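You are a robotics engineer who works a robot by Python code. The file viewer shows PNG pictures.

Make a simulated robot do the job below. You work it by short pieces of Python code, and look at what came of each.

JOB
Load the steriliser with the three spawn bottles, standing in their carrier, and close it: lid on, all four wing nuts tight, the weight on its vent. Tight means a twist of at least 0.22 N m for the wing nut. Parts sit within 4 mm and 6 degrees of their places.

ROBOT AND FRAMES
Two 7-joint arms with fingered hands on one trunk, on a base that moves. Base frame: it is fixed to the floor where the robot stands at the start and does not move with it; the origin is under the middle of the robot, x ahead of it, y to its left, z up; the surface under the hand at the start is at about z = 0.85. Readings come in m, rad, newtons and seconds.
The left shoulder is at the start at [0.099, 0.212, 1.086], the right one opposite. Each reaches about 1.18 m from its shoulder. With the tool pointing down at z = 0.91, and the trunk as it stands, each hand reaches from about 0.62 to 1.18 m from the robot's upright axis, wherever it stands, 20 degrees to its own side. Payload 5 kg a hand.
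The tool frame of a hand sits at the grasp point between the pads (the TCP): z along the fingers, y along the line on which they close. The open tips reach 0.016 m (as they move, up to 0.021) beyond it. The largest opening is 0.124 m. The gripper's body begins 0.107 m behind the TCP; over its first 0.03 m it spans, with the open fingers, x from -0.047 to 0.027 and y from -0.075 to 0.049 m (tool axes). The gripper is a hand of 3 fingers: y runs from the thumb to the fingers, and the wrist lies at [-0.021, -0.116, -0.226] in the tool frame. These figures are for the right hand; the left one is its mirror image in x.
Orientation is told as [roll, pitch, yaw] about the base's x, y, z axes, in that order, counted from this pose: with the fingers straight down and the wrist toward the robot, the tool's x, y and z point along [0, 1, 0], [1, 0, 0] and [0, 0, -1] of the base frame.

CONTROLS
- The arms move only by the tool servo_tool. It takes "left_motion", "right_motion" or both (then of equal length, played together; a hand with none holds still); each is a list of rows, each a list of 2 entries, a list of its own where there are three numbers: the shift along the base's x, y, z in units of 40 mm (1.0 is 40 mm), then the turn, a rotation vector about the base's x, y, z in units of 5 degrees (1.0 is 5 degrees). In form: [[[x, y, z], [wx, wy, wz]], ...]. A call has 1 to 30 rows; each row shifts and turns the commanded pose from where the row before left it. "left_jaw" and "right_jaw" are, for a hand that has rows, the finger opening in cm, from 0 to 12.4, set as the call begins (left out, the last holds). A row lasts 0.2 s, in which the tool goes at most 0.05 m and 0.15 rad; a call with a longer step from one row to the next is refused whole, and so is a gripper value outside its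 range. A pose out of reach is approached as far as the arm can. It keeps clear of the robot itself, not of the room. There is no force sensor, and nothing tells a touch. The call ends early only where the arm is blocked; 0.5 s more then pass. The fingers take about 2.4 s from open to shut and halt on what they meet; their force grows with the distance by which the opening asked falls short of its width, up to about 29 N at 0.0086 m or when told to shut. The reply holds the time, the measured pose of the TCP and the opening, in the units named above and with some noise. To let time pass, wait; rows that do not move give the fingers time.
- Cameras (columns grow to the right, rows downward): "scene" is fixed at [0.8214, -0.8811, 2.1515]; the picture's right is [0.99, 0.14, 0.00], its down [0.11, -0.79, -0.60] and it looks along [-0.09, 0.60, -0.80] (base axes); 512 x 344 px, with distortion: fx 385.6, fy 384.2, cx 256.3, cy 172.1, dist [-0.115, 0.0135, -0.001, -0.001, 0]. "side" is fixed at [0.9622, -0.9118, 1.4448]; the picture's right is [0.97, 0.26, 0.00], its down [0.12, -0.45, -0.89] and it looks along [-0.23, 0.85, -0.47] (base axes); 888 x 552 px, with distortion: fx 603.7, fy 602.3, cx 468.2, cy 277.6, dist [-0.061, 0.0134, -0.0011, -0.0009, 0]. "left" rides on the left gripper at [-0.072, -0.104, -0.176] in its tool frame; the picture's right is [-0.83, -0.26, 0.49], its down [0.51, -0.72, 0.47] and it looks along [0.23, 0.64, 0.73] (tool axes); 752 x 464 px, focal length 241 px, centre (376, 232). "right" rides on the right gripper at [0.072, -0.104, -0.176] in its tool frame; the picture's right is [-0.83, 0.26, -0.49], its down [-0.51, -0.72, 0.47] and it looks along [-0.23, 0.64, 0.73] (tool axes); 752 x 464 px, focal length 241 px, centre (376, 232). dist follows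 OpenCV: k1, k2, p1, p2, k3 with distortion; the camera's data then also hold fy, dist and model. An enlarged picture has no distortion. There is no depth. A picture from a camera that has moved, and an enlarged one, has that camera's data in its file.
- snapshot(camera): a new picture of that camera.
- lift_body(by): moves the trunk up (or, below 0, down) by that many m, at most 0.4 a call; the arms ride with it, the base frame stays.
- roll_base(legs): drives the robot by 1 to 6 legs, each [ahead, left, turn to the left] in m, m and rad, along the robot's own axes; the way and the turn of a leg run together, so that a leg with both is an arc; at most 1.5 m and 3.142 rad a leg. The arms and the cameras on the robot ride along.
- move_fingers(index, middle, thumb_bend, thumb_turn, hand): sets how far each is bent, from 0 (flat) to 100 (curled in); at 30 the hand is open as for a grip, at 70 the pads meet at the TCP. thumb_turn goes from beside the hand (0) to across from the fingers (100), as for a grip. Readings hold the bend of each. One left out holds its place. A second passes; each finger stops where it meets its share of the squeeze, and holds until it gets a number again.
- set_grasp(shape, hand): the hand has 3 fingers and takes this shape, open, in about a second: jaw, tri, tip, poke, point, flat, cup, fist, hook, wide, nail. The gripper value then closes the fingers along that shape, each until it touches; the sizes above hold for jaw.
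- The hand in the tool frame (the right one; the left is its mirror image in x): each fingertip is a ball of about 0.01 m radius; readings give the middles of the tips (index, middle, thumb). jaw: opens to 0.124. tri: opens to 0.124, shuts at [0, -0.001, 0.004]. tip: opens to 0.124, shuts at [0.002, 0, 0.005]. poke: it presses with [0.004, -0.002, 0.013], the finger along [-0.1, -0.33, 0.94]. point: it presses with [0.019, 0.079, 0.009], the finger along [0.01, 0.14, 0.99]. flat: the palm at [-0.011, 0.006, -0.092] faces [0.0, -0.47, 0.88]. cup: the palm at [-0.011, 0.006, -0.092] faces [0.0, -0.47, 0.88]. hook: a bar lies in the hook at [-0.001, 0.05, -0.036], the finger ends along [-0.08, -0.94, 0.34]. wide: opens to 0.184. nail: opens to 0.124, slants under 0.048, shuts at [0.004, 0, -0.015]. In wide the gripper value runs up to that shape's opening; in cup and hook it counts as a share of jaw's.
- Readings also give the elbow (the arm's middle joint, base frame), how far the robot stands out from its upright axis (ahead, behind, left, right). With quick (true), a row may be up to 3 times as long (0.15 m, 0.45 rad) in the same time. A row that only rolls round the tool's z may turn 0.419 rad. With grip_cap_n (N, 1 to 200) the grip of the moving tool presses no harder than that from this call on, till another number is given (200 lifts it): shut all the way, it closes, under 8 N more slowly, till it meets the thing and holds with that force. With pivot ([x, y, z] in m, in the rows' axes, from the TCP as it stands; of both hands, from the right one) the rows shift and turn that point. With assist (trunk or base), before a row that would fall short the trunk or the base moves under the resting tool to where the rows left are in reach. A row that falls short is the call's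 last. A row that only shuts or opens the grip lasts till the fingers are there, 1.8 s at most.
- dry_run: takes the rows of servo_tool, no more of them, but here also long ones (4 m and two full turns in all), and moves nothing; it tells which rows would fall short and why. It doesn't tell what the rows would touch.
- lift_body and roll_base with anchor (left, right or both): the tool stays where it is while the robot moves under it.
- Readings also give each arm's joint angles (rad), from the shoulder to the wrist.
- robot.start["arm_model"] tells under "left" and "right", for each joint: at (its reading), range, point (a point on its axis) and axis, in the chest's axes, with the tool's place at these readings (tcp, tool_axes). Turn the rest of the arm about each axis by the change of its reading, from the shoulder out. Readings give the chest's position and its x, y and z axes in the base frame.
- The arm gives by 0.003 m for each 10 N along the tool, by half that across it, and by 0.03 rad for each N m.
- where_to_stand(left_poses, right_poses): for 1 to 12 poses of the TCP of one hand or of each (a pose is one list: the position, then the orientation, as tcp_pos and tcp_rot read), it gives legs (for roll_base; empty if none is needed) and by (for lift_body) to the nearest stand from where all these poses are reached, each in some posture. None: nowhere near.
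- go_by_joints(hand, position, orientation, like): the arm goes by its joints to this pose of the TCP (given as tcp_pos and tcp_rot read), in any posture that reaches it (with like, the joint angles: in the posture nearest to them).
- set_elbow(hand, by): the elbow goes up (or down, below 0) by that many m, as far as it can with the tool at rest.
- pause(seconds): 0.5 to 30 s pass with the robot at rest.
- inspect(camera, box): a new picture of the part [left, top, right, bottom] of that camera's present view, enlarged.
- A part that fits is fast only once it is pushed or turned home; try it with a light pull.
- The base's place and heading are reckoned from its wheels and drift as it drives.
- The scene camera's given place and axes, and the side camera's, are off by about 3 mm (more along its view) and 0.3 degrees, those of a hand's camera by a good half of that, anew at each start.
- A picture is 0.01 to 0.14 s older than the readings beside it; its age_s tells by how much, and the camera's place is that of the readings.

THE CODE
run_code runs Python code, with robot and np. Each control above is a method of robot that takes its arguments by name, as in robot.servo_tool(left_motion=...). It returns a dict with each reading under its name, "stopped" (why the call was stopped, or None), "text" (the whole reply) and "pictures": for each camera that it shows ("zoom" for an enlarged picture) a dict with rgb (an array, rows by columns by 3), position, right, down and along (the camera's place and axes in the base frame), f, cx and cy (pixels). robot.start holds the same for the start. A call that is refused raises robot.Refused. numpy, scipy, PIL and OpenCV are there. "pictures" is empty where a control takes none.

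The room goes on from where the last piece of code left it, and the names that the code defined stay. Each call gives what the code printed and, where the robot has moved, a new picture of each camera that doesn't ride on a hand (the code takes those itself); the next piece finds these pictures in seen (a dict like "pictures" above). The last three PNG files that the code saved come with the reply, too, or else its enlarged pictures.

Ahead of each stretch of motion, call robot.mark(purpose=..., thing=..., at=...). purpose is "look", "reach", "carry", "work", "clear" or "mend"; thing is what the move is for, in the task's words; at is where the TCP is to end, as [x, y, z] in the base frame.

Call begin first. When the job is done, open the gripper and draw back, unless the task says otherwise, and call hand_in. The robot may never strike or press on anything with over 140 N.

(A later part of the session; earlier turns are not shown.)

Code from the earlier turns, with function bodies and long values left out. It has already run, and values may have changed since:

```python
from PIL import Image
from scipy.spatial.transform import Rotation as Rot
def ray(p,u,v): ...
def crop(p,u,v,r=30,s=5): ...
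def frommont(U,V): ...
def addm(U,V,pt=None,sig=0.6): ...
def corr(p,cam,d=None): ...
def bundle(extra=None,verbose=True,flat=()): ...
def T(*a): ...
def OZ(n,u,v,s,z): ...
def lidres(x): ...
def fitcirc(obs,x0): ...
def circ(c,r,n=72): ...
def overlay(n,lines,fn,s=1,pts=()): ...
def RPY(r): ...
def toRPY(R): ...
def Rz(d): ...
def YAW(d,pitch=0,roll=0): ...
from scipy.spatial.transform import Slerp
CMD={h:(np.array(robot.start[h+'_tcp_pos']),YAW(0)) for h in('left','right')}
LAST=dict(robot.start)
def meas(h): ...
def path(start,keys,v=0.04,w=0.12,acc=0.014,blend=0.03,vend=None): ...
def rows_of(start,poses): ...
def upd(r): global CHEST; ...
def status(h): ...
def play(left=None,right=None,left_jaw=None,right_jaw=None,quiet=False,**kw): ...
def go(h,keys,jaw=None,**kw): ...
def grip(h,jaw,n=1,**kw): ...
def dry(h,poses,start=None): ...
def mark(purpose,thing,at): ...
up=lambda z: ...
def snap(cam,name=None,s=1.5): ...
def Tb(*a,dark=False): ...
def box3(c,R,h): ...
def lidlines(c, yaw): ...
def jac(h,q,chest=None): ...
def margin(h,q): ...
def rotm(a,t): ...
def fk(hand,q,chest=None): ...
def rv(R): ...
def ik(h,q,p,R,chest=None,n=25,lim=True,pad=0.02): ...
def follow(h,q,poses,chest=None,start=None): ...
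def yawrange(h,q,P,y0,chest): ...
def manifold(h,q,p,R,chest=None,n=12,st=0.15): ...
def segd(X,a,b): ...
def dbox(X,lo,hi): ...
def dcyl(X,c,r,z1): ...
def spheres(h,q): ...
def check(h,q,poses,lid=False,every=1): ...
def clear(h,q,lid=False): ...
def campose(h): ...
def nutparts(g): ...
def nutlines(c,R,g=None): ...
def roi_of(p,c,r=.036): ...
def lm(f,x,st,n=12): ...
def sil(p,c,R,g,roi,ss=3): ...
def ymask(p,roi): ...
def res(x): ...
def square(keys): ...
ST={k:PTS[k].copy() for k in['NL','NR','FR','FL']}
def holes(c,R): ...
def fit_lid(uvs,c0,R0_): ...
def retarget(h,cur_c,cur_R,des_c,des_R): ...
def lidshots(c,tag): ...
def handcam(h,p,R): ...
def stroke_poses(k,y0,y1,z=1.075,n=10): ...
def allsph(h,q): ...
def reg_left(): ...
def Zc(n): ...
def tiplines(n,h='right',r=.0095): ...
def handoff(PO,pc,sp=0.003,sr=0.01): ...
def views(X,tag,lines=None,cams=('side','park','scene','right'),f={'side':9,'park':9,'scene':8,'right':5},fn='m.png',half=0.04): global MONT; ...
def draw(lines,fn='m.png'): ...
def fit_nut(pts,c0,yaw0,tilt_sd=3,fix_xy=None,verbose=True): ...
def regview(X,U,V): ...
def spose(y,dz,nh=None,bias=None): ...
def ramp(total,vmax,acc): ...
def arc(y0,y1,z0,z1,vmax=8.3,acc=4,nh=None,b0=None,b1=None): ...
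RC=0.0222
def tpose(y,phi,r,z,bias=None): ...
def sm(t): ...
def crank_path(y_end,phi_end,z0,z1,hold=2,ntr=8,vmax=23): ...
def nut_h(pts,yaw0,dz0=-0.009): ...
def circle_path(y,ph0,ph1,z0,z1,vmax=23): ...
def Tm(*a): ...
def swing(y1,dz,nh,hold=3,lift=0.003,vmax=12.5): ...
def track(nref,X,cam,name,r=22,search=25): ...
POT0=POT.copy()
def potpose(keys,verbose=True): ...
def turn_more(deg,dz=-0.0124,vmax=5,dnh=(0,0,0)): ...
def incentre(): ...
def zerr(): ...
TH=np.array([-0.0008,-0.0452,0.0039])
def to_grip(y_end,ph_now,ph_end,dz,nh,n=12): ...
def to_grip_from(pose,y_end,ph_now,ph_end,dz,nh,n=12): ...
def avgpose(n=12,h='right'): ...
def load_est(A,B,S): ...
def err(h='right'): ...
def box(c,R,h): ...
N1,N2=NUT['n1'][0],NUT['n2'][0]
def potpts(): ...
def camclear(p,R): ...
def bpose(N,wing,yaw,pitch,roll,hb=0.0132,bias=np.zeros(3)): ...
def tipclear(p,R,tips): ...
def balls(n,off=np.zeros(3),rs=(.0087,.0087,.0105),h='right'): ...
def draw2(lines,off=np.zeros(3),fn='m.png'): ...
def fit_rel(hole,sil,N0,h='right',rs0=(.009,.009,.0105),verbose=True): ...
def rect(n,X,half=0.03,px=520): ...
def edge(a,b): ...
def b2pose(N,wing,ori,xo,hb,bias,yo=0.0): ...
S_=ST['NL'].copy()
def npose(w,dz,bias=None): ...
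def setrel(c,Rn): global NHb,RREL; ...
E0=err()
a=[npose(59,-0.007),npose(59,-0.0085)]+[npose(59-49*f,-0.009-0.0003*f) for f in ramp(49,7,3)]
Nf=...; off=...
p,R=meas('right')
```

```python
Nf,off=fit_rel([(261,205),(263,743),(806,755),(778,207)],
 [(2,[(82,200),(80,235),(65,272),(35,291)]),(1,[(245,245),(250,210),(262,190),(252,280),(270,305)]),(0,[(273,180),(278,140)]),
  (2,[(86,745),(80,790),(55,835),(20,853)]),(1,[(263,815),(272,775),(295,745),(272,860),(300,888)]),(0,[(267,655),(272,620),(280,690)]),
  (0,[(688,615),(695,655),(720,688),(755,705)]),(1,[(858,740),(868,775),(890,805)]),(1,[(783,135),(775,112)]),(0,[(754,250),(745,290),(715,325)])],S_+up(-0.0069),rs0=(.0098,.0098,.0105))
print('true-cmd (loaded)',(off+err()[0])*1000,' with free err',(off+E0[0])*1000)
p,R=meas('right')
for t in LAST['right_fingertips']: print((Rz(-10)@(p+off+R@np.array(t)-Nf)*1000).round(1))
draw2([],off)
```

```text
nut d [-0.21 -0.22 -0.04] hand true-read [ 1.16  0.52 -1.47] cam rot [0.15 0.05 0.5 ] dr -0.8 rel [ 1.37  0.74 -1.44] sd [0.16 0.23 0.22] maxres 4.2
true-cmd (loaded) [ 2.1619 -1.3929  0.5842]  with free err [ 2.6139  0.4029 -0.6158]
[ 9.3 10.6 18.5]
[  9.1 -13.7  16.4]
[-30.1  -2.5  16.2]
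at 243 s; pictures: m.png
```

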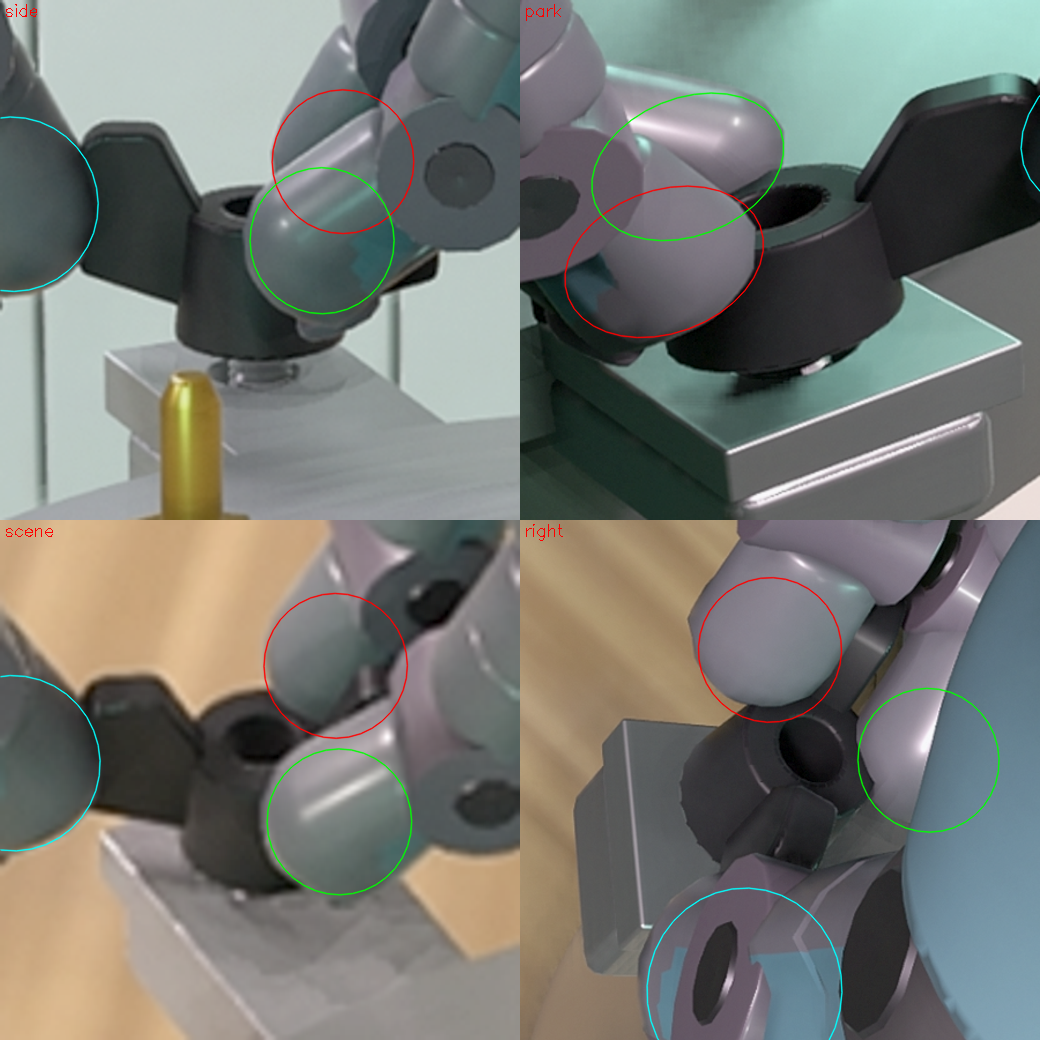

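```python
BIAS=np.array([0.0023,-0.0002,0.])
def crank_b(y_end,phi_end,z0,z1,hold=3,vmax=23,a_in=45,a_len=65):
    p,R=CMD['right']; y0=np.degrees(toRPY(R)[2]); p=p+up(0.002); th=p+BIAS+R@TH; d=th[:2]-S_[:2]; r0=np.linalg.norm(d); ph0=np.degrees(np.arctan2(d[1],d[0]))
    ph0=y0+180+((ph0-y0)%360-180); sl=Slerp([0,1],Rot.from_matrix([R,YAW(y_end)]))
    out=[(p,R)]*hold
    for i,f in enumerate(ramp(phi_end-ph0,vmax,4)):
        a=ph0+(phi_end-ph0)*f; da=ph0-a; t=sm(min(1,(i+1)/6)); Ri=sl(t).as_matrix()
        r=r0+(0.037-r0)*sm(min(1,da/a_in))+(RC-0.037)*sm(np.clip((da-a_in+12)/a_len,0,1))
        z=th[2]+(z0-th[2])*t+(z1-z0)*f
        out.append((np.r_[S_[:2]+r*np.array([np.cos(np.radians(a)),np.sin(np.radians(a))]),z]-Ri@TH-BIAS,Ri))
    return out,ph0,r0,th[2]
P,ph0,r0,zt=crank_b(20,-1060,1.0745,1.0708); print(len(P),ph0,r0,zt)
for p,R in P[:14]:
    th=p+BIAS+R@TH-S_; f=[(p+BIAS+R@np.array(t)-S_) for t in([.009,.045,.005],[-.016,.045,.005])]
    print(round(np.degrees(np.arctan2(th[1],th[0]))),round(np.hypot(*th[:2])*1000,1),round(th[2]*1000,1),[round(np.hypot(*x[:2])*1000) for x in f],[round(x[2]*1000) for x in f])
qs=check('right',np.array(LAST['right_joint angles']),P)
```

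```text
63 195.06803804208445 0.048040151067209005 1.0718530088866869
-165 48.0 8.3 [43, 44] [15, 13]
-165 48.0 8.3 [43, 44] [15, 13]
-165 48.0 8.3 [43, 44] [15, 13]
-168 47.9 8.5 [44, 44] [15, 13]
-175 46.7 9.0 [48, 45] [14, 12]
174 43.1 9.6 [58, 51] [13, 12]
159 38.1 10.2 [70, 62] [11, 11]
140 33.1 10.6 [83, 75] [10, 10]
117 25.6 10.8 [94, 88] [10, 10]
94 22.2 10.7 [101, 96] [10, 10]
72 22.2 10.6 [107, 104] [10, 10]
49 22.2 10.6 [112, 110] [9, 9]
26 22.2 10.5 [113, 113] [9, 9]
3 22.2 10.4 [111, 114] [9, 9]
right ik err 0.0002 margin 0.311 {'shelf': 0.232, 'table': 0.315, 'pot': 0.141} qend [ 2.6232  0.2445 -1.5874  1.7194  1.3918 -1.3297  1.1942] elbow [ 0.5317 -0.2924  1.2751]
at 243 s; pictures: none, as the robot has not moved
```

```python
P=P[:1]+P[3:] if False else P
P,ph0,r0,zt=crank_b(20,-1000,1.0745,1.071,hold=2); print(len(P))
mark('work','third wing nut',P[-1][0])
play(right=P,right_jaw=7.0)
print(LAST['right_fingertips'])
views(S_+up(0.0),'NLl',half=0.035)
Image.fromarray(MONT).save('a.png'); draw(nutlines(S_+up(-0.0105),Rz(-1037)))
```

```text
60
t=255.8 right pos [0.6907 0.2171 1.0738] rpy [ 0.1  0.1 20.1] err mm [ 0.2 -0.5 -1.1] deg [0.09 0.09 0.05] w 0.0706 bend [47.0, 47.0, 47.0, 100.0] q [2.611, 0.222, -1.574, 1.738, 1.377, -1.347, 1.232] elbow [0.5342, -0.2817, 1.2759] stopped None
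[[0.0087, 0.0452, 0.0049], [-0.0145, 0.0448, 0.0053], [-0.0006, -0.0464, 0.0035]]
at 256 s; pictures: scene, side, a.png, m.png
```

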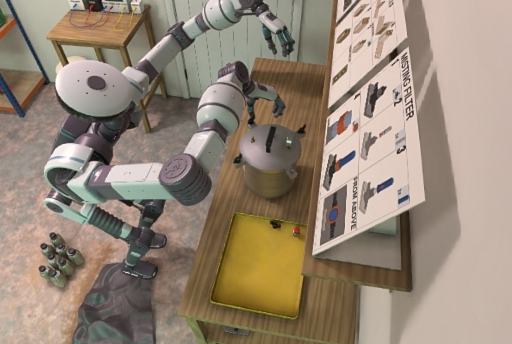

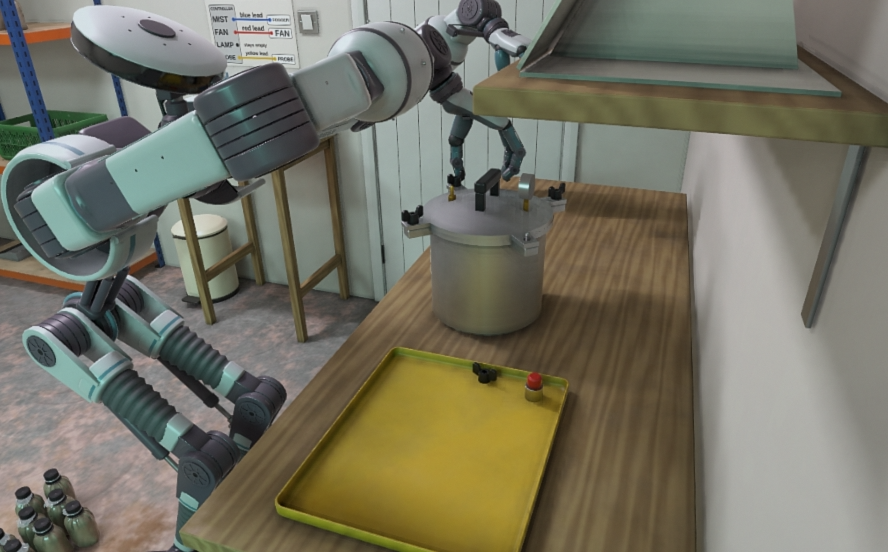

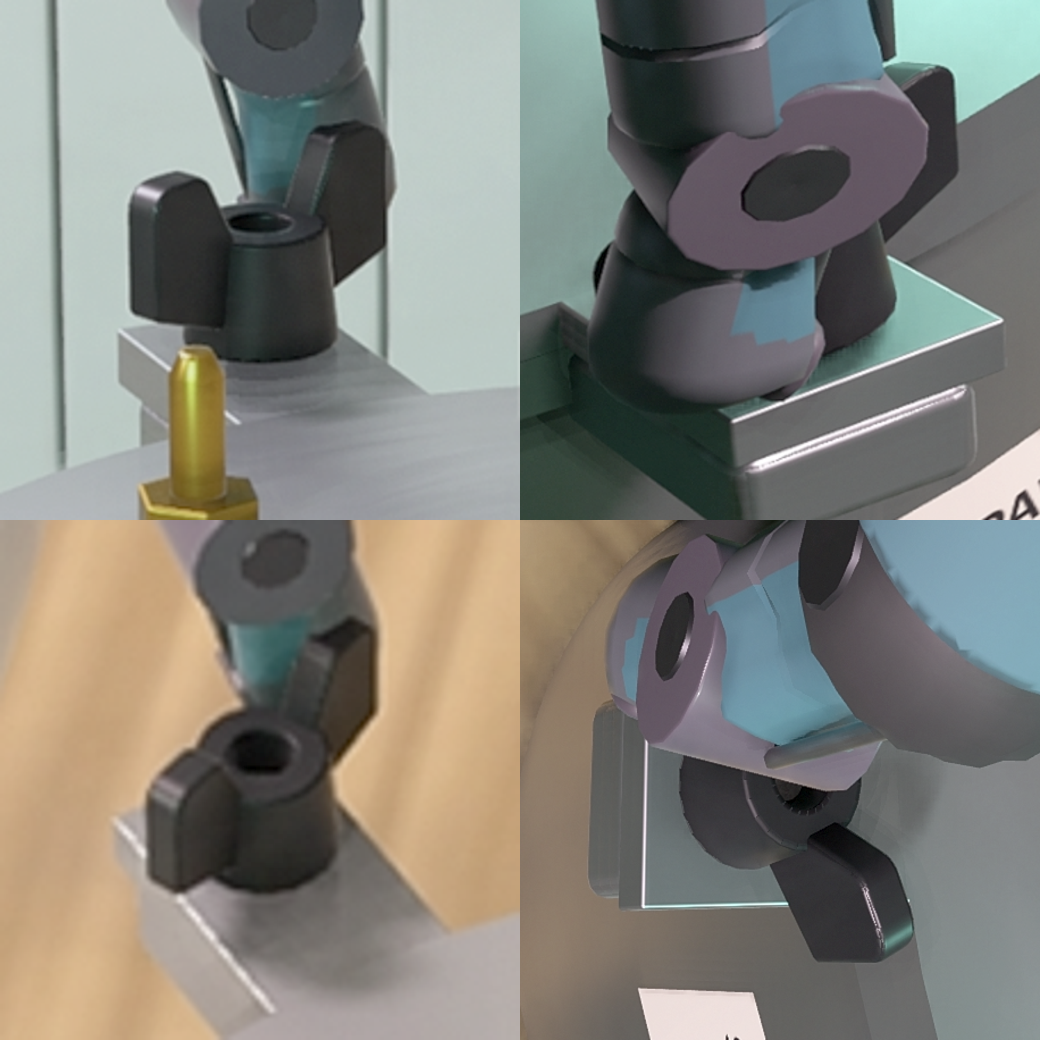

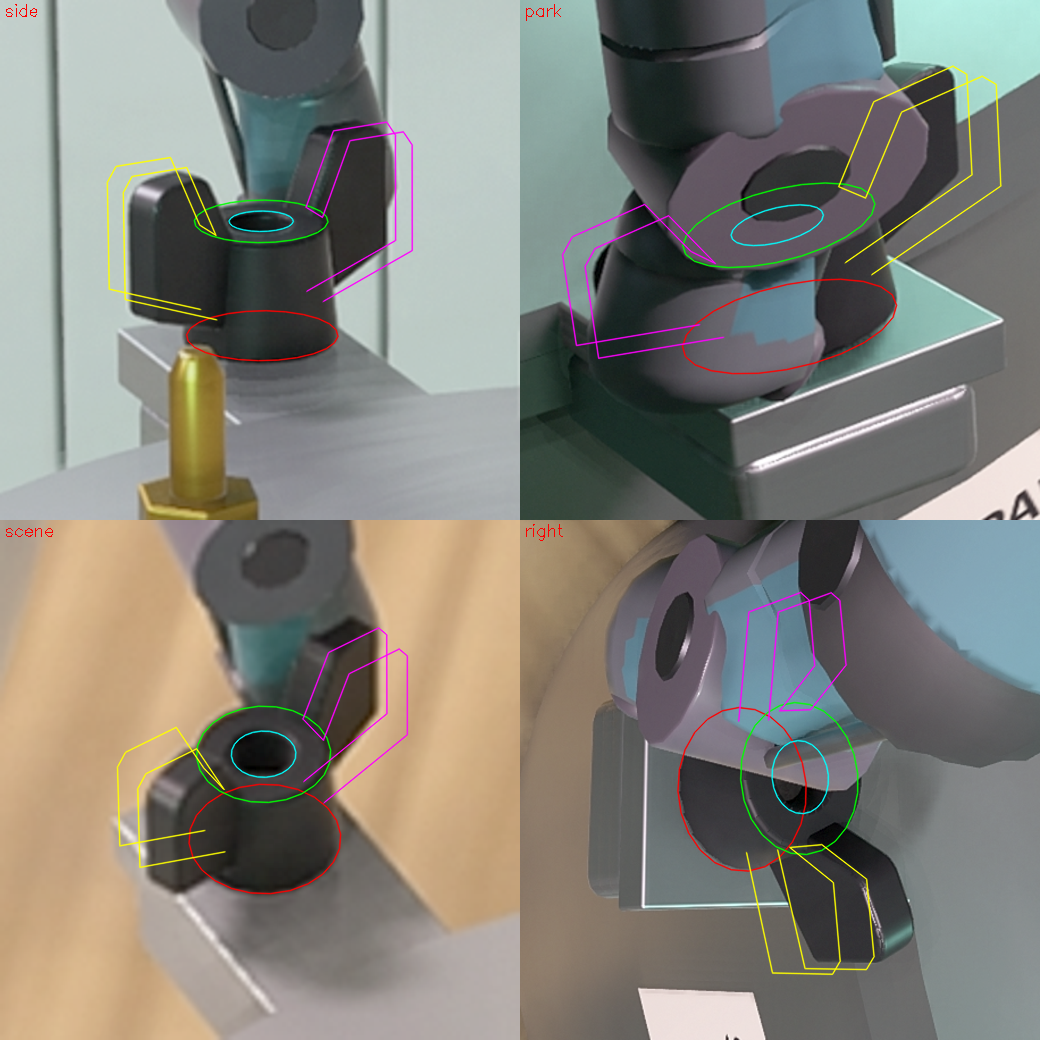

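```python
NHg=np.array([-0.0065,0.0025,0.0172])
C=circle_path(20,-1000,-1420,1.071,1.0698)
G=to_grip_from(C[-1],70,-1420,-1420-130,-0.0120,NHg,n=11)
for p,R in C[-2:]+G:
    th=p+BIAS+R@TH-S_; f=[(p+BIAS+R@np.array(t)-S_) for t in([.009,.045,.005],[-.016,.045,.005])]
    print(round(np.degrees(np.arctan2(th[1],th[0]))),round(np.hypot(*th[:2])*1000,1),round(th[2]*1000,1),[round(np.hypot(*x[:2])*1000) for x in f],round(np.degrees(toRPY(R)[2])))
qs=check('right',np.array(LAST['right_joint angles']),C+G)
for ye in(-80,-90,-100): qs2=check('right',qs[-1],arc(70,ye,-0.012,-0.012,nh=NHg))
print(len(C),len(G))
```

```text
23 22.2 6.3 [113, 113] 20
20 22.2 6.3 [113, 113] 20
20 24.5 6.2 [115, 116] 22
19 30.0 5.9 [120, 121] 26
12 36.9 5.4 [125, 128] 31
-2 43.3 4.8 [125, 131] 36
-20 47.4 4.1 [117, 126] 42
-41 48.0 3.5 [99, 111] 48
-63 48.0 2.8 [76, 90] 54
-84 48.0 2.2 [55, 68] 59
-101 48.0 1.7 [44, 52] 64
-112 48.0 1.4 [43, 45] 68
-117 48.0 1.3 [45, 44] 70
right ik err 0.0001 margin 0.341 {'shelf': 0.195, 'table': 0.265, 'pot': 0.137} qend [ 2.4416  0.393  -1.406   1.8161  1.6911 -1.1346  0.2682] elbow [ 0.5396 -0.3627  1.2011]
right ik err 0.0 margin 0.02 {'shelf': 0.201, 'table': 0.27, 'pot': 0.139} qend [ 2.8169 -0.1017 -1.8441  1.4085  1.9924 -1.9871  2.7248] elbow [ 0.4899 -0.1293  1.3519]
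right ik err 0.0 margin 0.02 {'shelf': 0.184, 'table': 0.27, 'pot': 0.139} qend [ 2.8465 -0.1349 -1.9132  1.3444  2.1218 -1.9871  2.8352] elbow [ 0.4809 -0.1144  1.3597]
right ik err 0.0001 margin 0.02 {'shelf': 0.169, 'table': 0.269, 'pot': 0.139} qend [ 2.8694 -0.1643 -1.9811  1.2847  2.2517 -1.987   2.9448] elbow [ 0.4737 -0.1015  1.3648]
23 11
at 256 s; pictures: none, as the robot has not moved
```

```python
NHg=np.array([-0.0065,0.0025,0.0180])
G=to_grip_from(C[-1],70,-1420,-1420-130,-0.0120,NHg,n=11)
play(right=C); 
mark('reach','third wing nut',G[-1][0])
play(right=G)
E0=err()
views(S_+up(0.0),'NLm',half=0.04)
Image.fromarray(MONT).save('a.png'); draw2(nutlines(S_+up(-0.012),Rz(-12)),np.array([.0012,.0005,-.0015]))
```

```text
t=261.0 right pos [0.7044 0.2039 1.0731] rpy [ 0.1  0.2 19.6] err mm [-3.1  0.5 -0.6] deg [ 0.03  0.25 -0.41] w 0.0708 bend [47.0, 47.0, 47.0, 98.0] q [2.604, 0.241, -1.58, 1.723, 1.377, -1.34, 1.206] elbow [0.53, -0.2895, 1.2722] stopped None
t=263.6 right pos [0.6365 0.1769 1.0667] rpy [ 0.1  0.2 70.1] err mm [-1.  -2.5 -2.8] deg [-0.14  0.11  0.07] w 0.0706 bend [47.0, 47.0, 47.0, 99.0] q [2.443, 0.396, -1.405, 1.817, 1.695, -1.14, 0.264] elbow [0.5398, -0.3658, 1.198] stopped None
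at 264 s; pictures: scene, side, a.png, m.png
```

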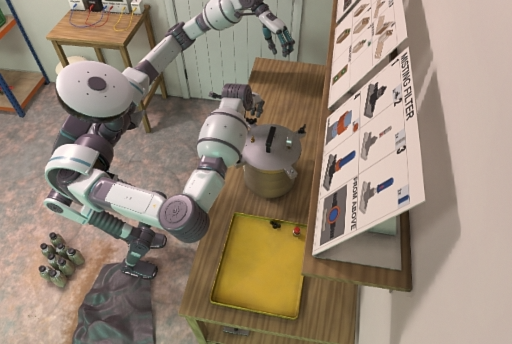

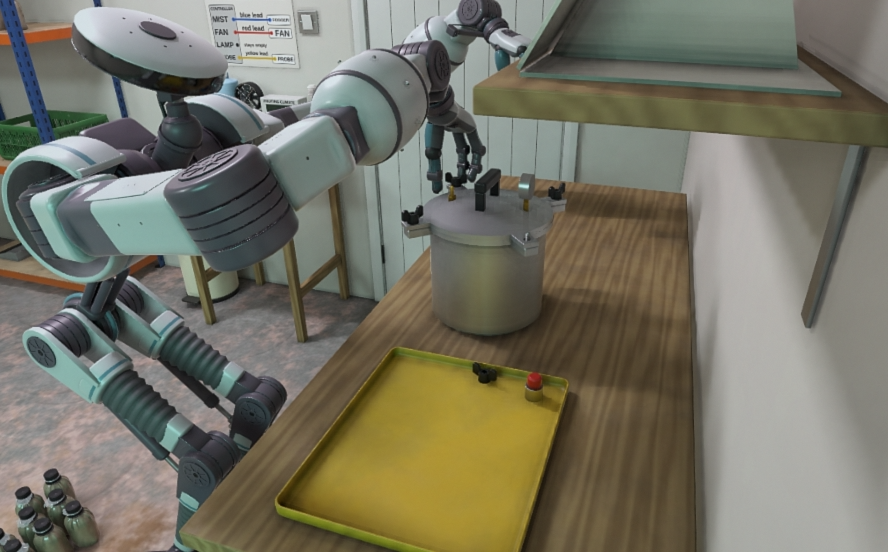

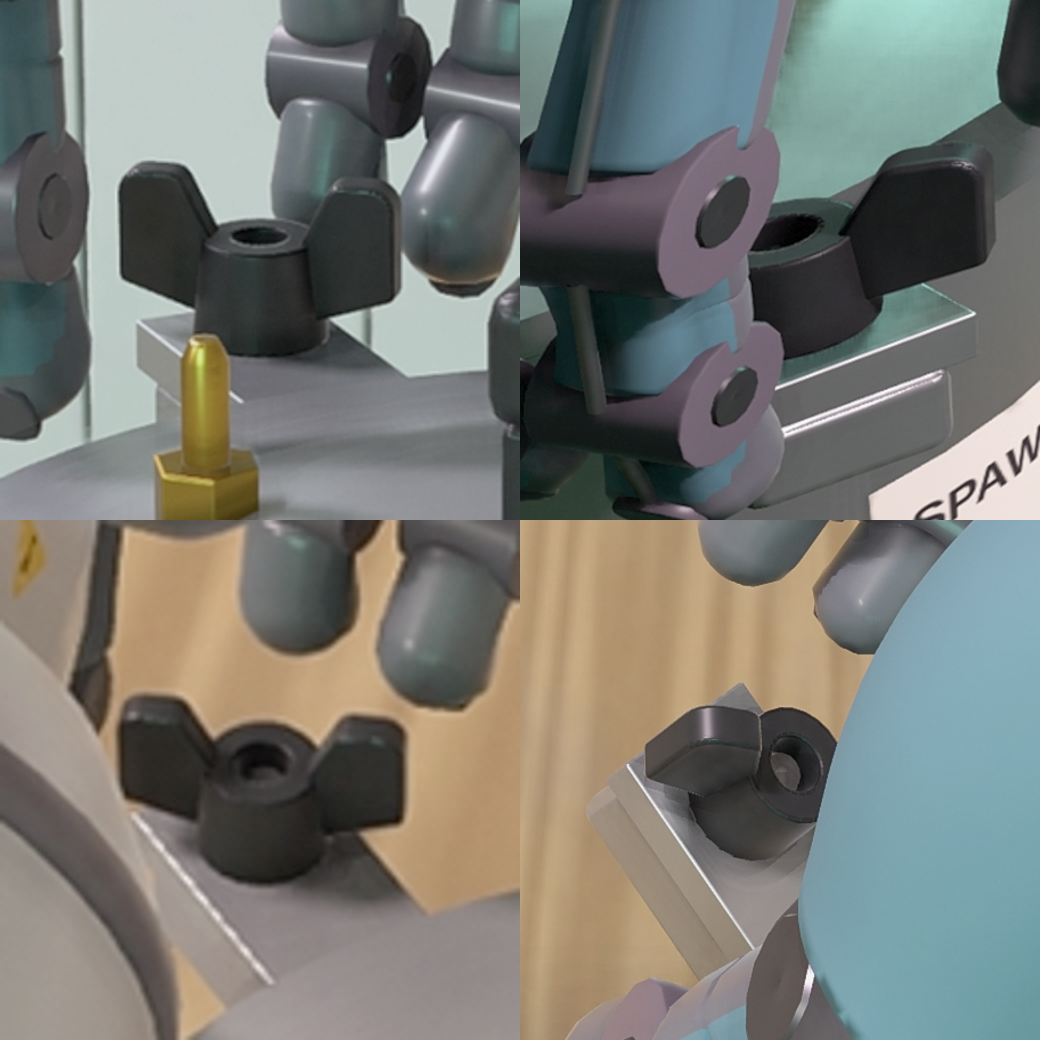

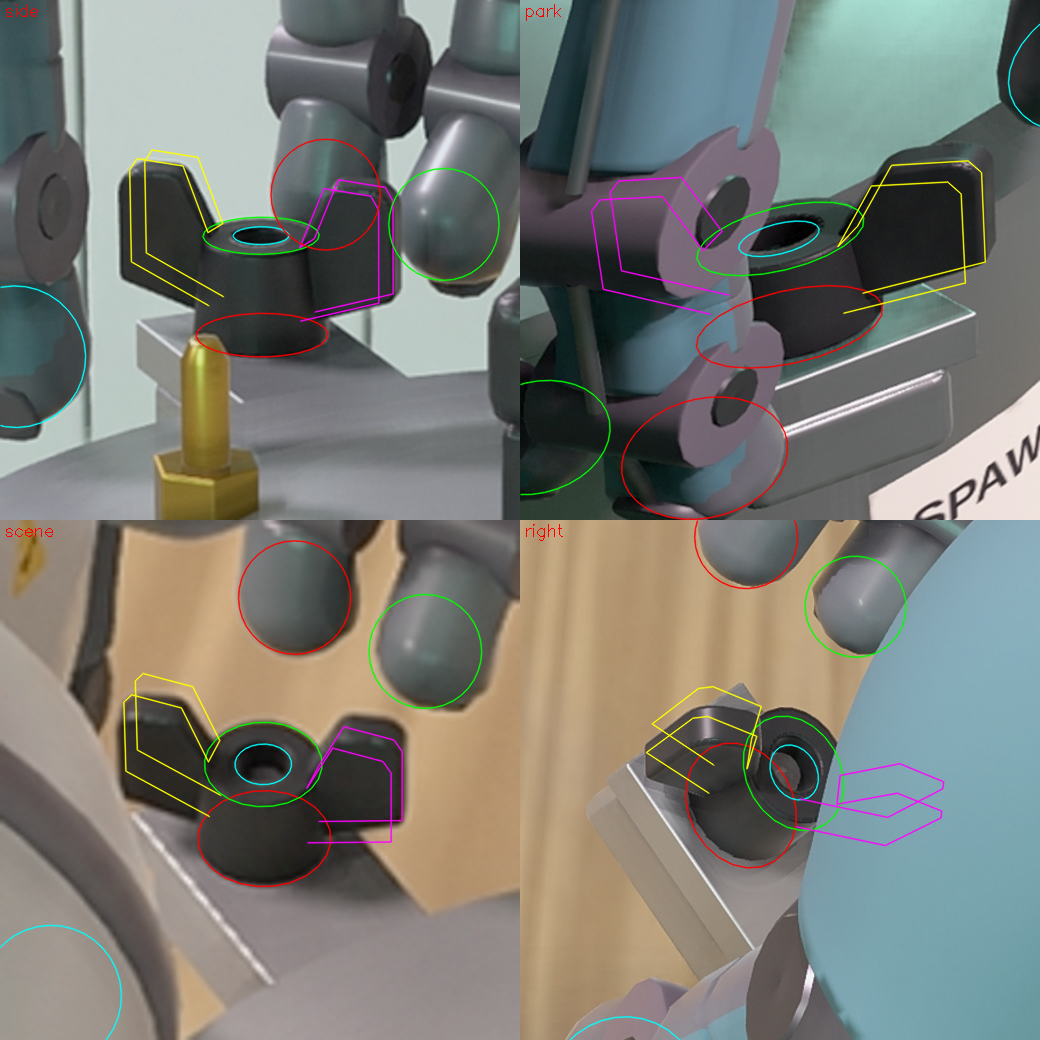

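```python
BIAS=np.array([0.0018,-0.0012,-0.0022])
pg,Rg=spose(70,-0.0120,NHg)
mark('work','third wing nut',pg)
play(right=[(pg,Rg),(pg,Rg)],right_jaw=0,grip_cap_n=200); print(LAST['right_fingertips'])
turn_more(75,dz=-0.0120,dnh=(-0.0025,0.0015,0))
x,STn=potpose(['FR'])
views(S_,'NLn',lines=nutlines(S_+up(-0.0122),Rz(-70)))
```

```text
t=264.5 right pos [0.6381 0.1789 1.0692] rpy [ 0.2  0.2 70. ] err mm [ 0.1 -1.5 -2.5] deg [-0.1   0.22 -0.04] w 0.0541 bend [53.0, 54.0, 52.0, 100.0] q [2.445, 0.393, -1.401, 1.812, 1.696, -1.143, 0.264] elbow [0.5399, -0.3636, 1.1998] stopped None
[[0.0086, 0.0354, 0.0045], [-0.0148, 0.0345, 0.005], [0.0016, -0.0391, 0.0045]]
t=268.4 right pos [0.6424 0.1899 1.0689] rpy [-0.1 -0.3 -4.2] err mm [ 0.6  0.  -2.8] deg [-0.14 -0.28  0.76] w 0.0092 bend [72.0, 62.0, 66.0, 100.0] q [2.655, 0.19, -1.569, 1.848, 1.379, -1.635, 1.714] elbow [0.529, -0.2669, 1.2965] stopped None
[[0.0079, 0.0013, 0.0016], [-0.015, 0.0212, 0.006], [-0.0029, -0.0157, 0.0031]] nh [-0.0065  0.0025  0.018 ]
lost FR side 0.49
pot shift mm,deg [ 3.6782 -4.7081 -0.0797] res 0.0 1
at 268 s; pictures: scene, side, m.png
```

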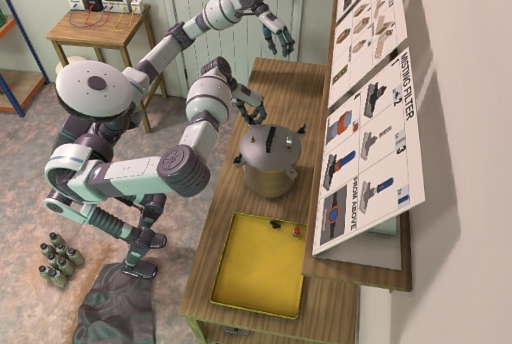

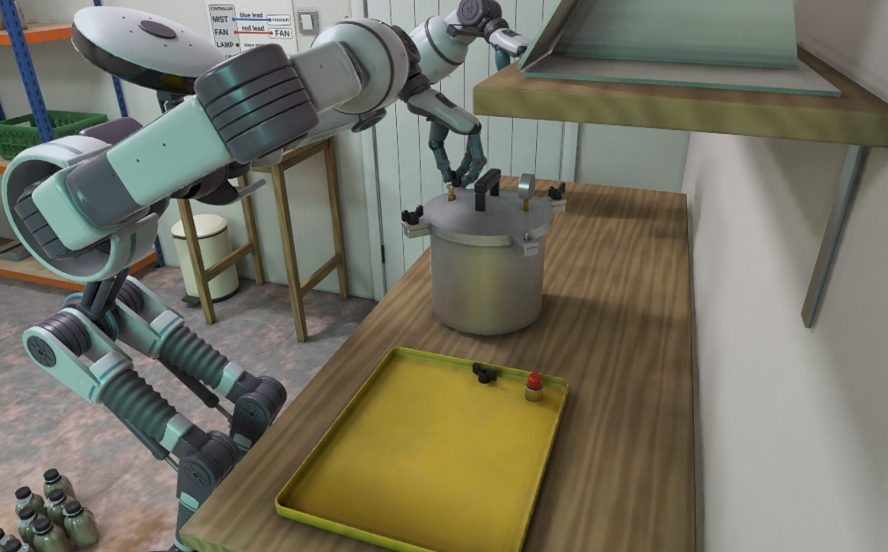

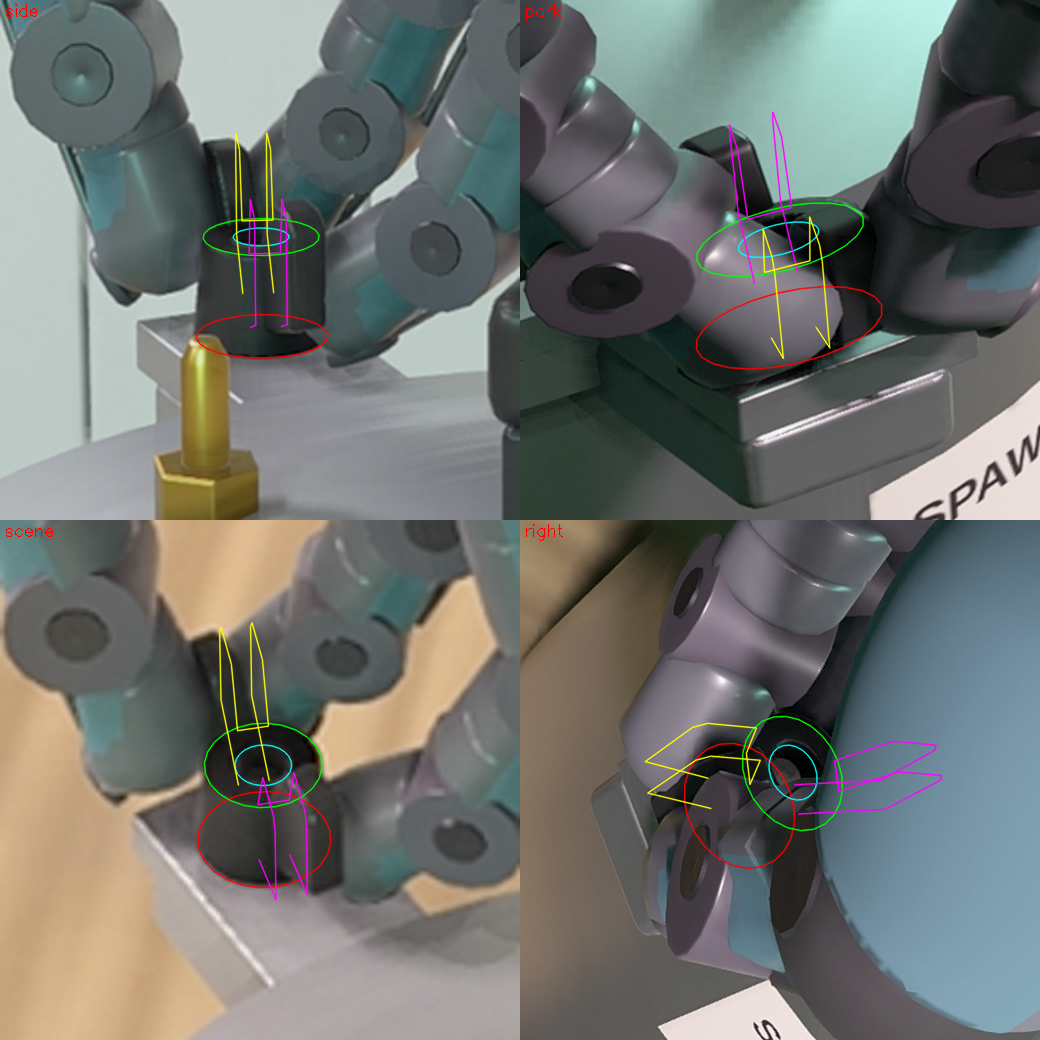

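```python
turn_more(20,dz=-0.0120,vmax=4); A=err()
views(S_,'NLo',lines=nutlines(S_+up(-0.0123),Rz(-70)),fn='a.png')
mark('clear','third wing nut',CMD['right'][0]+up(0.05))
grip('right',5.0)
load_est(A,err(),S_)
views(S_,'NLp',lines=nutlines(S_+up(-0.0123),Rz(-70)))
```

```text
t=269.9 right pos [0.6459 0.1902 1.0697] rpy [ -0.1  -0.1 -23.9] err mm [ 0.8 -0.2 -2. ] deg [-0.08 -0.03  1.11] w 0.0086 bend [72.0, 63.0, 66.0, 100.0] q [2.684, 0.103, -1.602, 1.754, 1.466, -1.798, 1.998] elbow [0.5234, -0.2251, 1.3079] stopped None
[[0.0079, 0.0013, 0.0016], [-0.015, 0.0212, 0.006], [-0.0045, -0.0152, 0.0014]] nh [-0.009  0.004  0.018]
t=271.8 right pos [0.6447 0.1889 1.069 ] rpy [ -0.1   0.1 -25. ] err mm [-0.4 -1.5 -2.7] deg [-0.08  0.1   0.02] w 0.0521 bend [54.0, 53.0, 53.0, 100.0] q [2.684, 0.099, -1.604, 1.749, 1.471, -1.805, 2.009] elbow [0.5246, -0.2187, 1.3097] stopped None
spring-back mm [1.2 1.3 0.7] deg [ 0.   -0.13  1.09] F [8.  8.7 2.3] Mz tcp 0.633 Mz stud 0.556
at 272 s; pictures: scene, side, a.png, m.png
```

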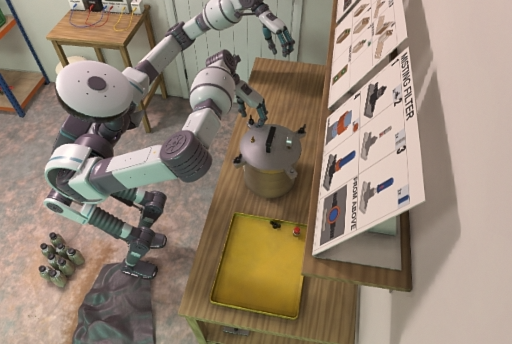

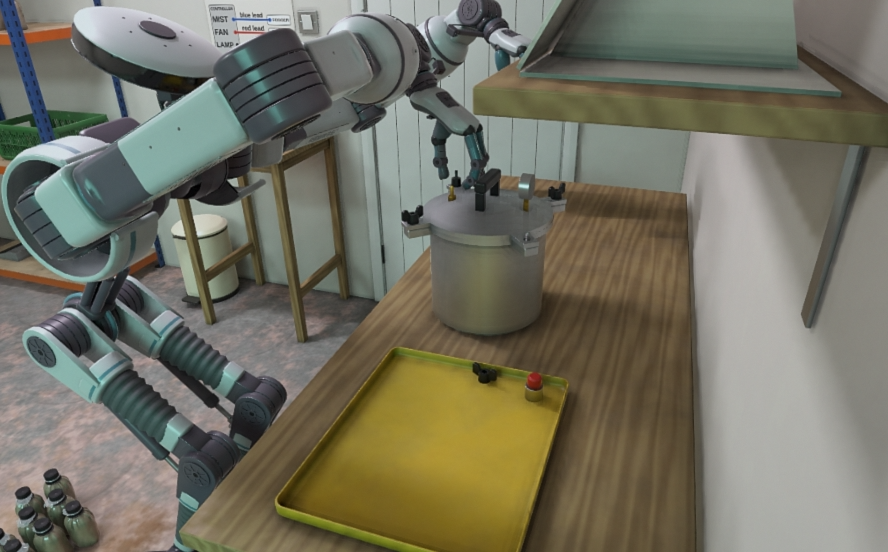

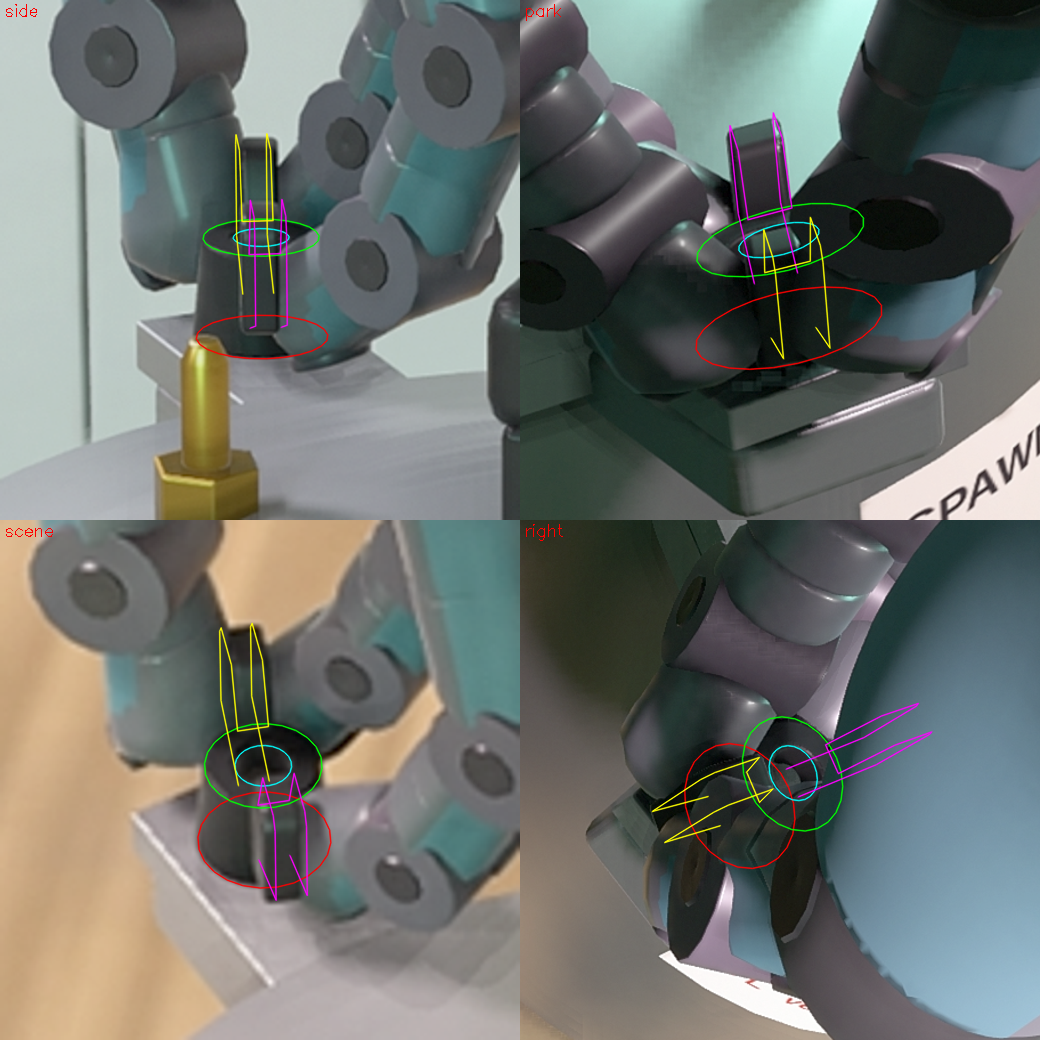

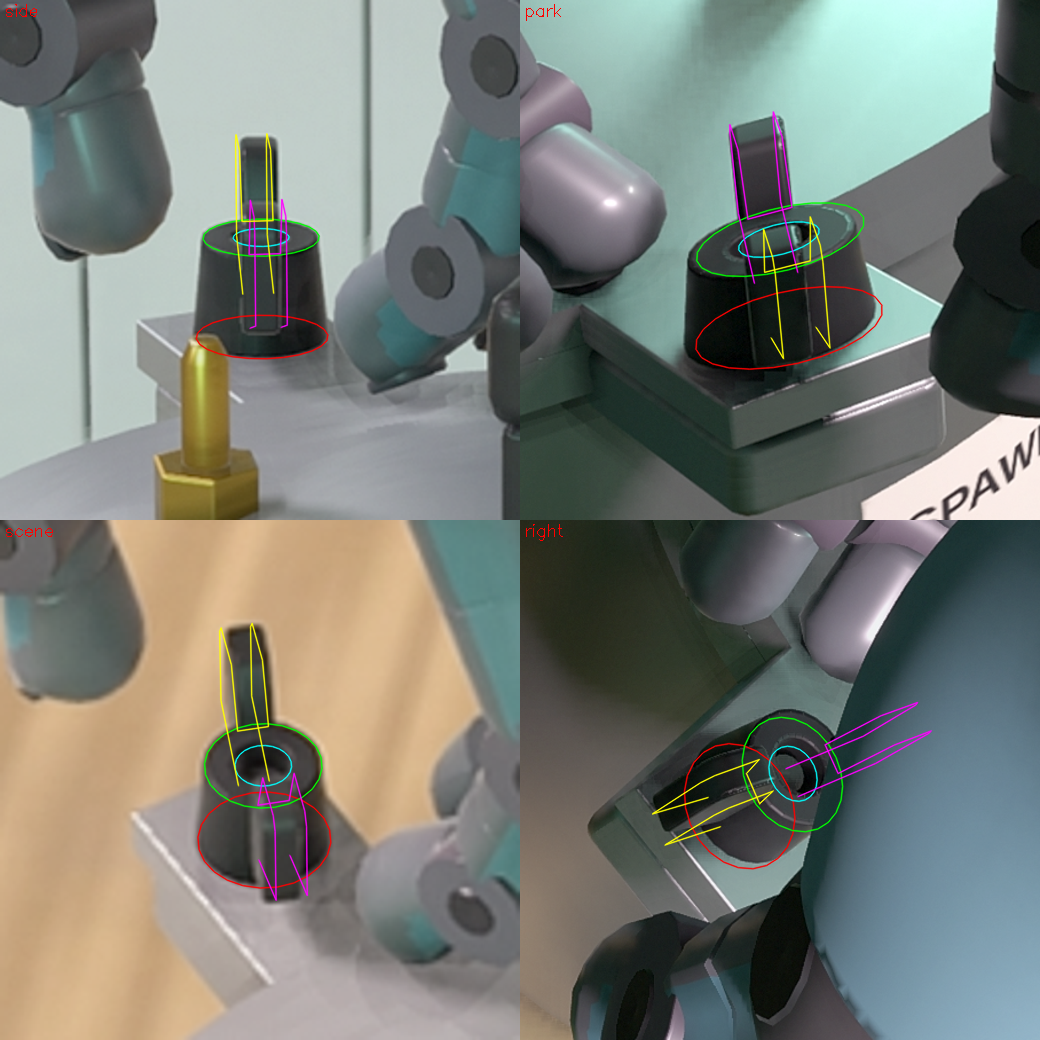

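```python
views(N2+up(0.012)+[-0.008,0.008,0],'n2a',cams=('side','scene'),half=0.045,lines=nutlines(N2,Rz(-18.5)))
Image.fromarray(MONT).save('a.png')
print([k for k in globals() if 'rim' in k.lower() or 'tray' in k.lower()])
```

```text
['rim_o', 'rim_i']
at 272 s; pictures: m.png, a.png
```

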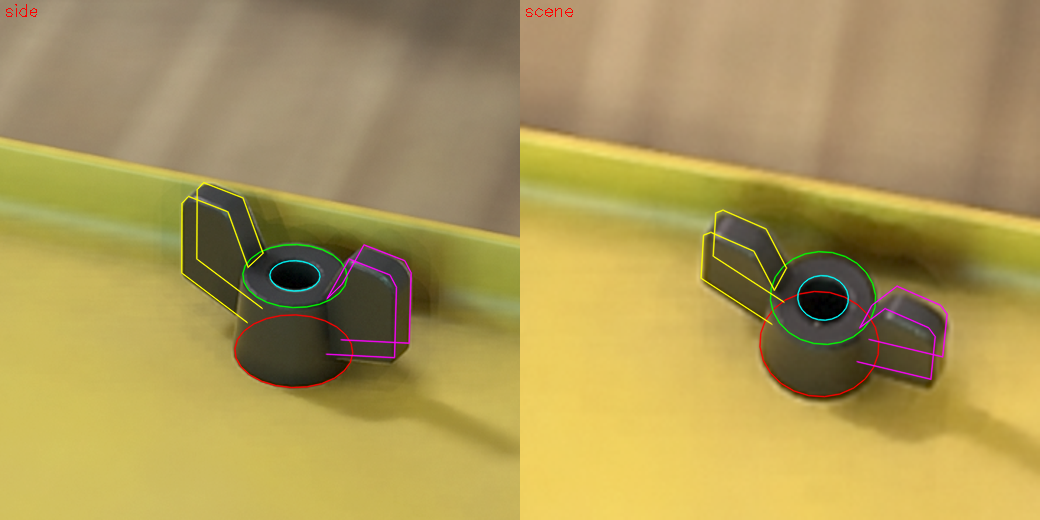

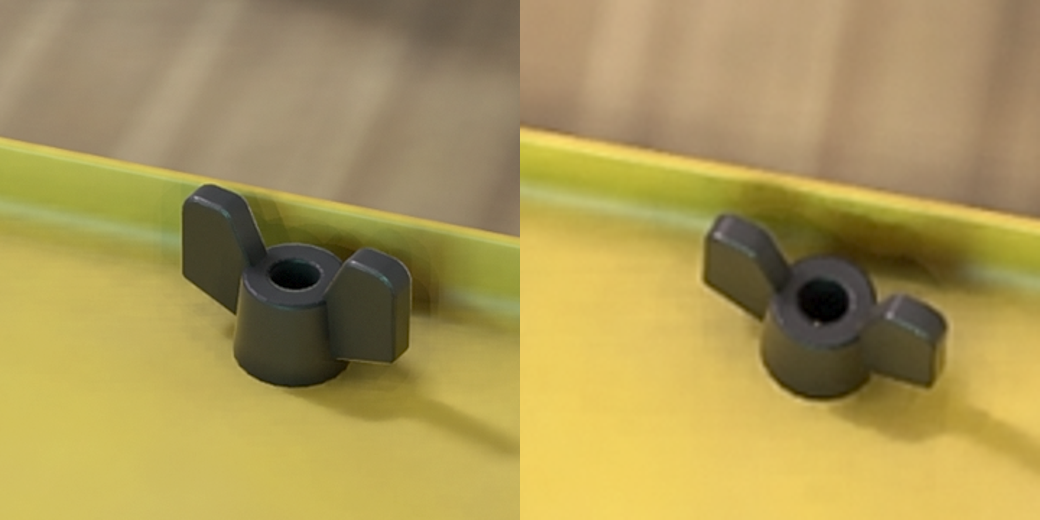

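```python
def onz(U,V,z):
    _,n,u,v=frommont(U,V); o,d=ray(Zc(n),u,v); return o+d*(z-o[2])/d[2]
for z in(0.865,0.867,0.869):
    a=[onz(0,148,z),onz(519,246,z)]; b=[onz(521,140,z),onz(1039,227,z)]
    print(z,[round(float(np.interp(x,[a[0][0],a[1][0]],[a[0][1],a[1][1]])),4) for x in(.755,.788)],[round(float(np.interp(x,[b[0][0],b[1][0]],[b[0][1],b[1][1]])),4) for x in(.755,.788)])
print('floor edge',onz(0,215,.851),onz(519,315,.851),onz(521,197,.851),onz(1039,290,.851))
PC=np.mean([ST[k] for k in ST],0); PP=potpts()
BT=np.array([0.0012,-0.0003,-0.003])
for BO in((-12,0,4),(-11,0,3.5),(-11,0,4.5)):
    pg,Rg=b2pose(N2,-18.5,BO,0.031,0.0135,0*BT,yo=-0.0003)
    print(BO,round(camclear(pg,Rg),3),[(Rz(18.5)@(pg+Rg@np.array(t)-N2)*1000).round(1) for t in([.0087,.033,.005],[-.0158,.033,.005],[0,-.034,.003])],pg+Rg@[0,-.034,.003])
```

```text
0.865 [-0.1337, -0.1353] [-0.1345, -0.1361]
0.867 [-0.1363, -0.1379] [-0.1357, -0.1372]
0.869 [-0.139, -0.1406] [-0.1368, -0.1384]
floor edge [ 0.7281 -0.1332  0.851 ] [ 0.8238 -0.1379  0.851 ] [ 0.7337 -0.1367  0.851 ] [ 0.8244 -0.1419  0.851 ]
(-12, 0, 4) 0.022 [array([29.6, 11.7, 14.3]), array([ 32.4, -12.6,  12.6]), array([-35.9,  -4.7,  15.7])] [ 0.7525 -0.1506  0.8665]
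(-11, 0, 3.5) 0.022 [array([29.4, 11.7, 14.2]), array([ 32.6, -12.6,  12.7]), array([-35.9,  -5.8,  15.7])] [ 0.7523 -0.1517  0.8665]
(-11, 0, 4.5) 0.026 [array([29.4, 11.7, 14.4]), array([ 32.6, -12.6,  12.5]), array([-35.8,  -5.8,  15.8])] [ 0.7523 -0.1518  0.8666]
at 272 s; pictures: none, as the robot has not moved
```

```python
BO=(-13.5,0,4.3)
pg,Rg=b2pose(N2,-18.5,BO,0.031,0.0135,BT,yo=-0.0003); ph=pg+up(0.0225)
p0,R0=CMD['right']
keys=[(p0+up(0.05),R0,0.028,0.02),(np.array([0.675,0.10,1.148]),YAW(-20,0,1),0.045,0.04),(np.array([0.765,-0.13,1.14]),YAW(-13.5,0,3),0.045,0.05),(np.array([0.782,-0.178,1.0]),Rg,0.045,0.04),(ph+up(0.03),Rg,0.032,0.02),(ph,Rg,0.015)]
P=path(CMD['right'],keys,acc=0.012); print(len(P),[float(round(camclear(*x),3)) for x in P+[(pg+BT,Rg)]])
GA=[np.r_[PC[:2]+Rz(1.3)[:2,:2]@(np.array(a)-POT0[:2]),z] for a,z in(((.807,.069),1.125),((.807,.069),1.105),((.668,.083),1.086))]+[np.r_[PC[0],PC[1]+t,1.112] for t in np.linspace(-.06,.06,13)]
def topclear(p,R,tips):
    c=np.array([p+R@np.array(t) for t in tips]); return np.linalg.norm(c[:,None]-np.array(GA)[None],axis=2).min()-0.0105-0.012
TIPS=[[.009,.034,.005],[-.016,.034,.005],[0,-.034,.003],[.009,.05,-.01],[-.016,.05,-.01]]
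print([float(round(min(topclear(*x,TIPS),tipclear(*x,TIPS)),3)) for x in P])
qs=check('right',np.array(LAST['right_joint angles']),P+[(pg,Rg)],lid=False)
```

```text
20 [0.224, 0.242, 0.257, 0.258, 0.259, 0.261, 0.26, 0.248, 0.236, 0.231, 0.223, 0.199, 0.165, 0.137, 0.113, 0.084, 0.059, 0.044, 0.033, 0.028, 0.019]
[0.014, 0.034, 0.035, 0.022, 0.018, 0.012, 0.006, 0.014, 0.045, 0.074, 0.088, 0.083, 0.085, 0.098, 0.107, 0.105, 0.099, 0.096, 0.096, 0.096]
right ik err 0.0002 margin 0.173 {'shelf': 0.172, 'table': 0.155, 'pot': -0.03} qend [ 2.3539  0.8504 -1.7386  1.9801  1.0044 -1.3101  1.4936] elbow [ 0.4386 -0.547   1.1324]
at 272 s; pictures: none, as the robot has not moved
```

```python
mark('reach','fourth wing nut',pg)
play(right=P,right_jaw=4.7)
print(LAST['right_fingertips'])
views(N2+up(0.025)+[0.0,0.0,0],'n2h',cams=('side','scene','right'),half=0.05)
Image.fromarray(MONT).save('a.png')
draw2(nutlines(N2,Rz(-18.5)),off=np.array([0.001,0.0005,-0.0025]))
```

```text
t=276.3 right pos [ 0.7851 -0.1595  0.893 ] rpy [  4.5   0.1 -13.5] err mm [ 0.3 -2.7 -2. ] deg [ 0.25  0.06 -0.02] w 0.046 bend [55.0, 55.0, 55.0, 100.0] q [2.4, 0.852, -1.742, 1.977, 1.045, -1.316, 1.48] elbow [0.4346, -0.5485, 1.1426] stopped None
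[[0.0076, 0.0335, 0.0051], [-0.0147, 0.0334, 0.0045], [-0.0004, -0.0338, 0.0025]]
at 276 s; pictures: scene, side, a.png, m.png
```

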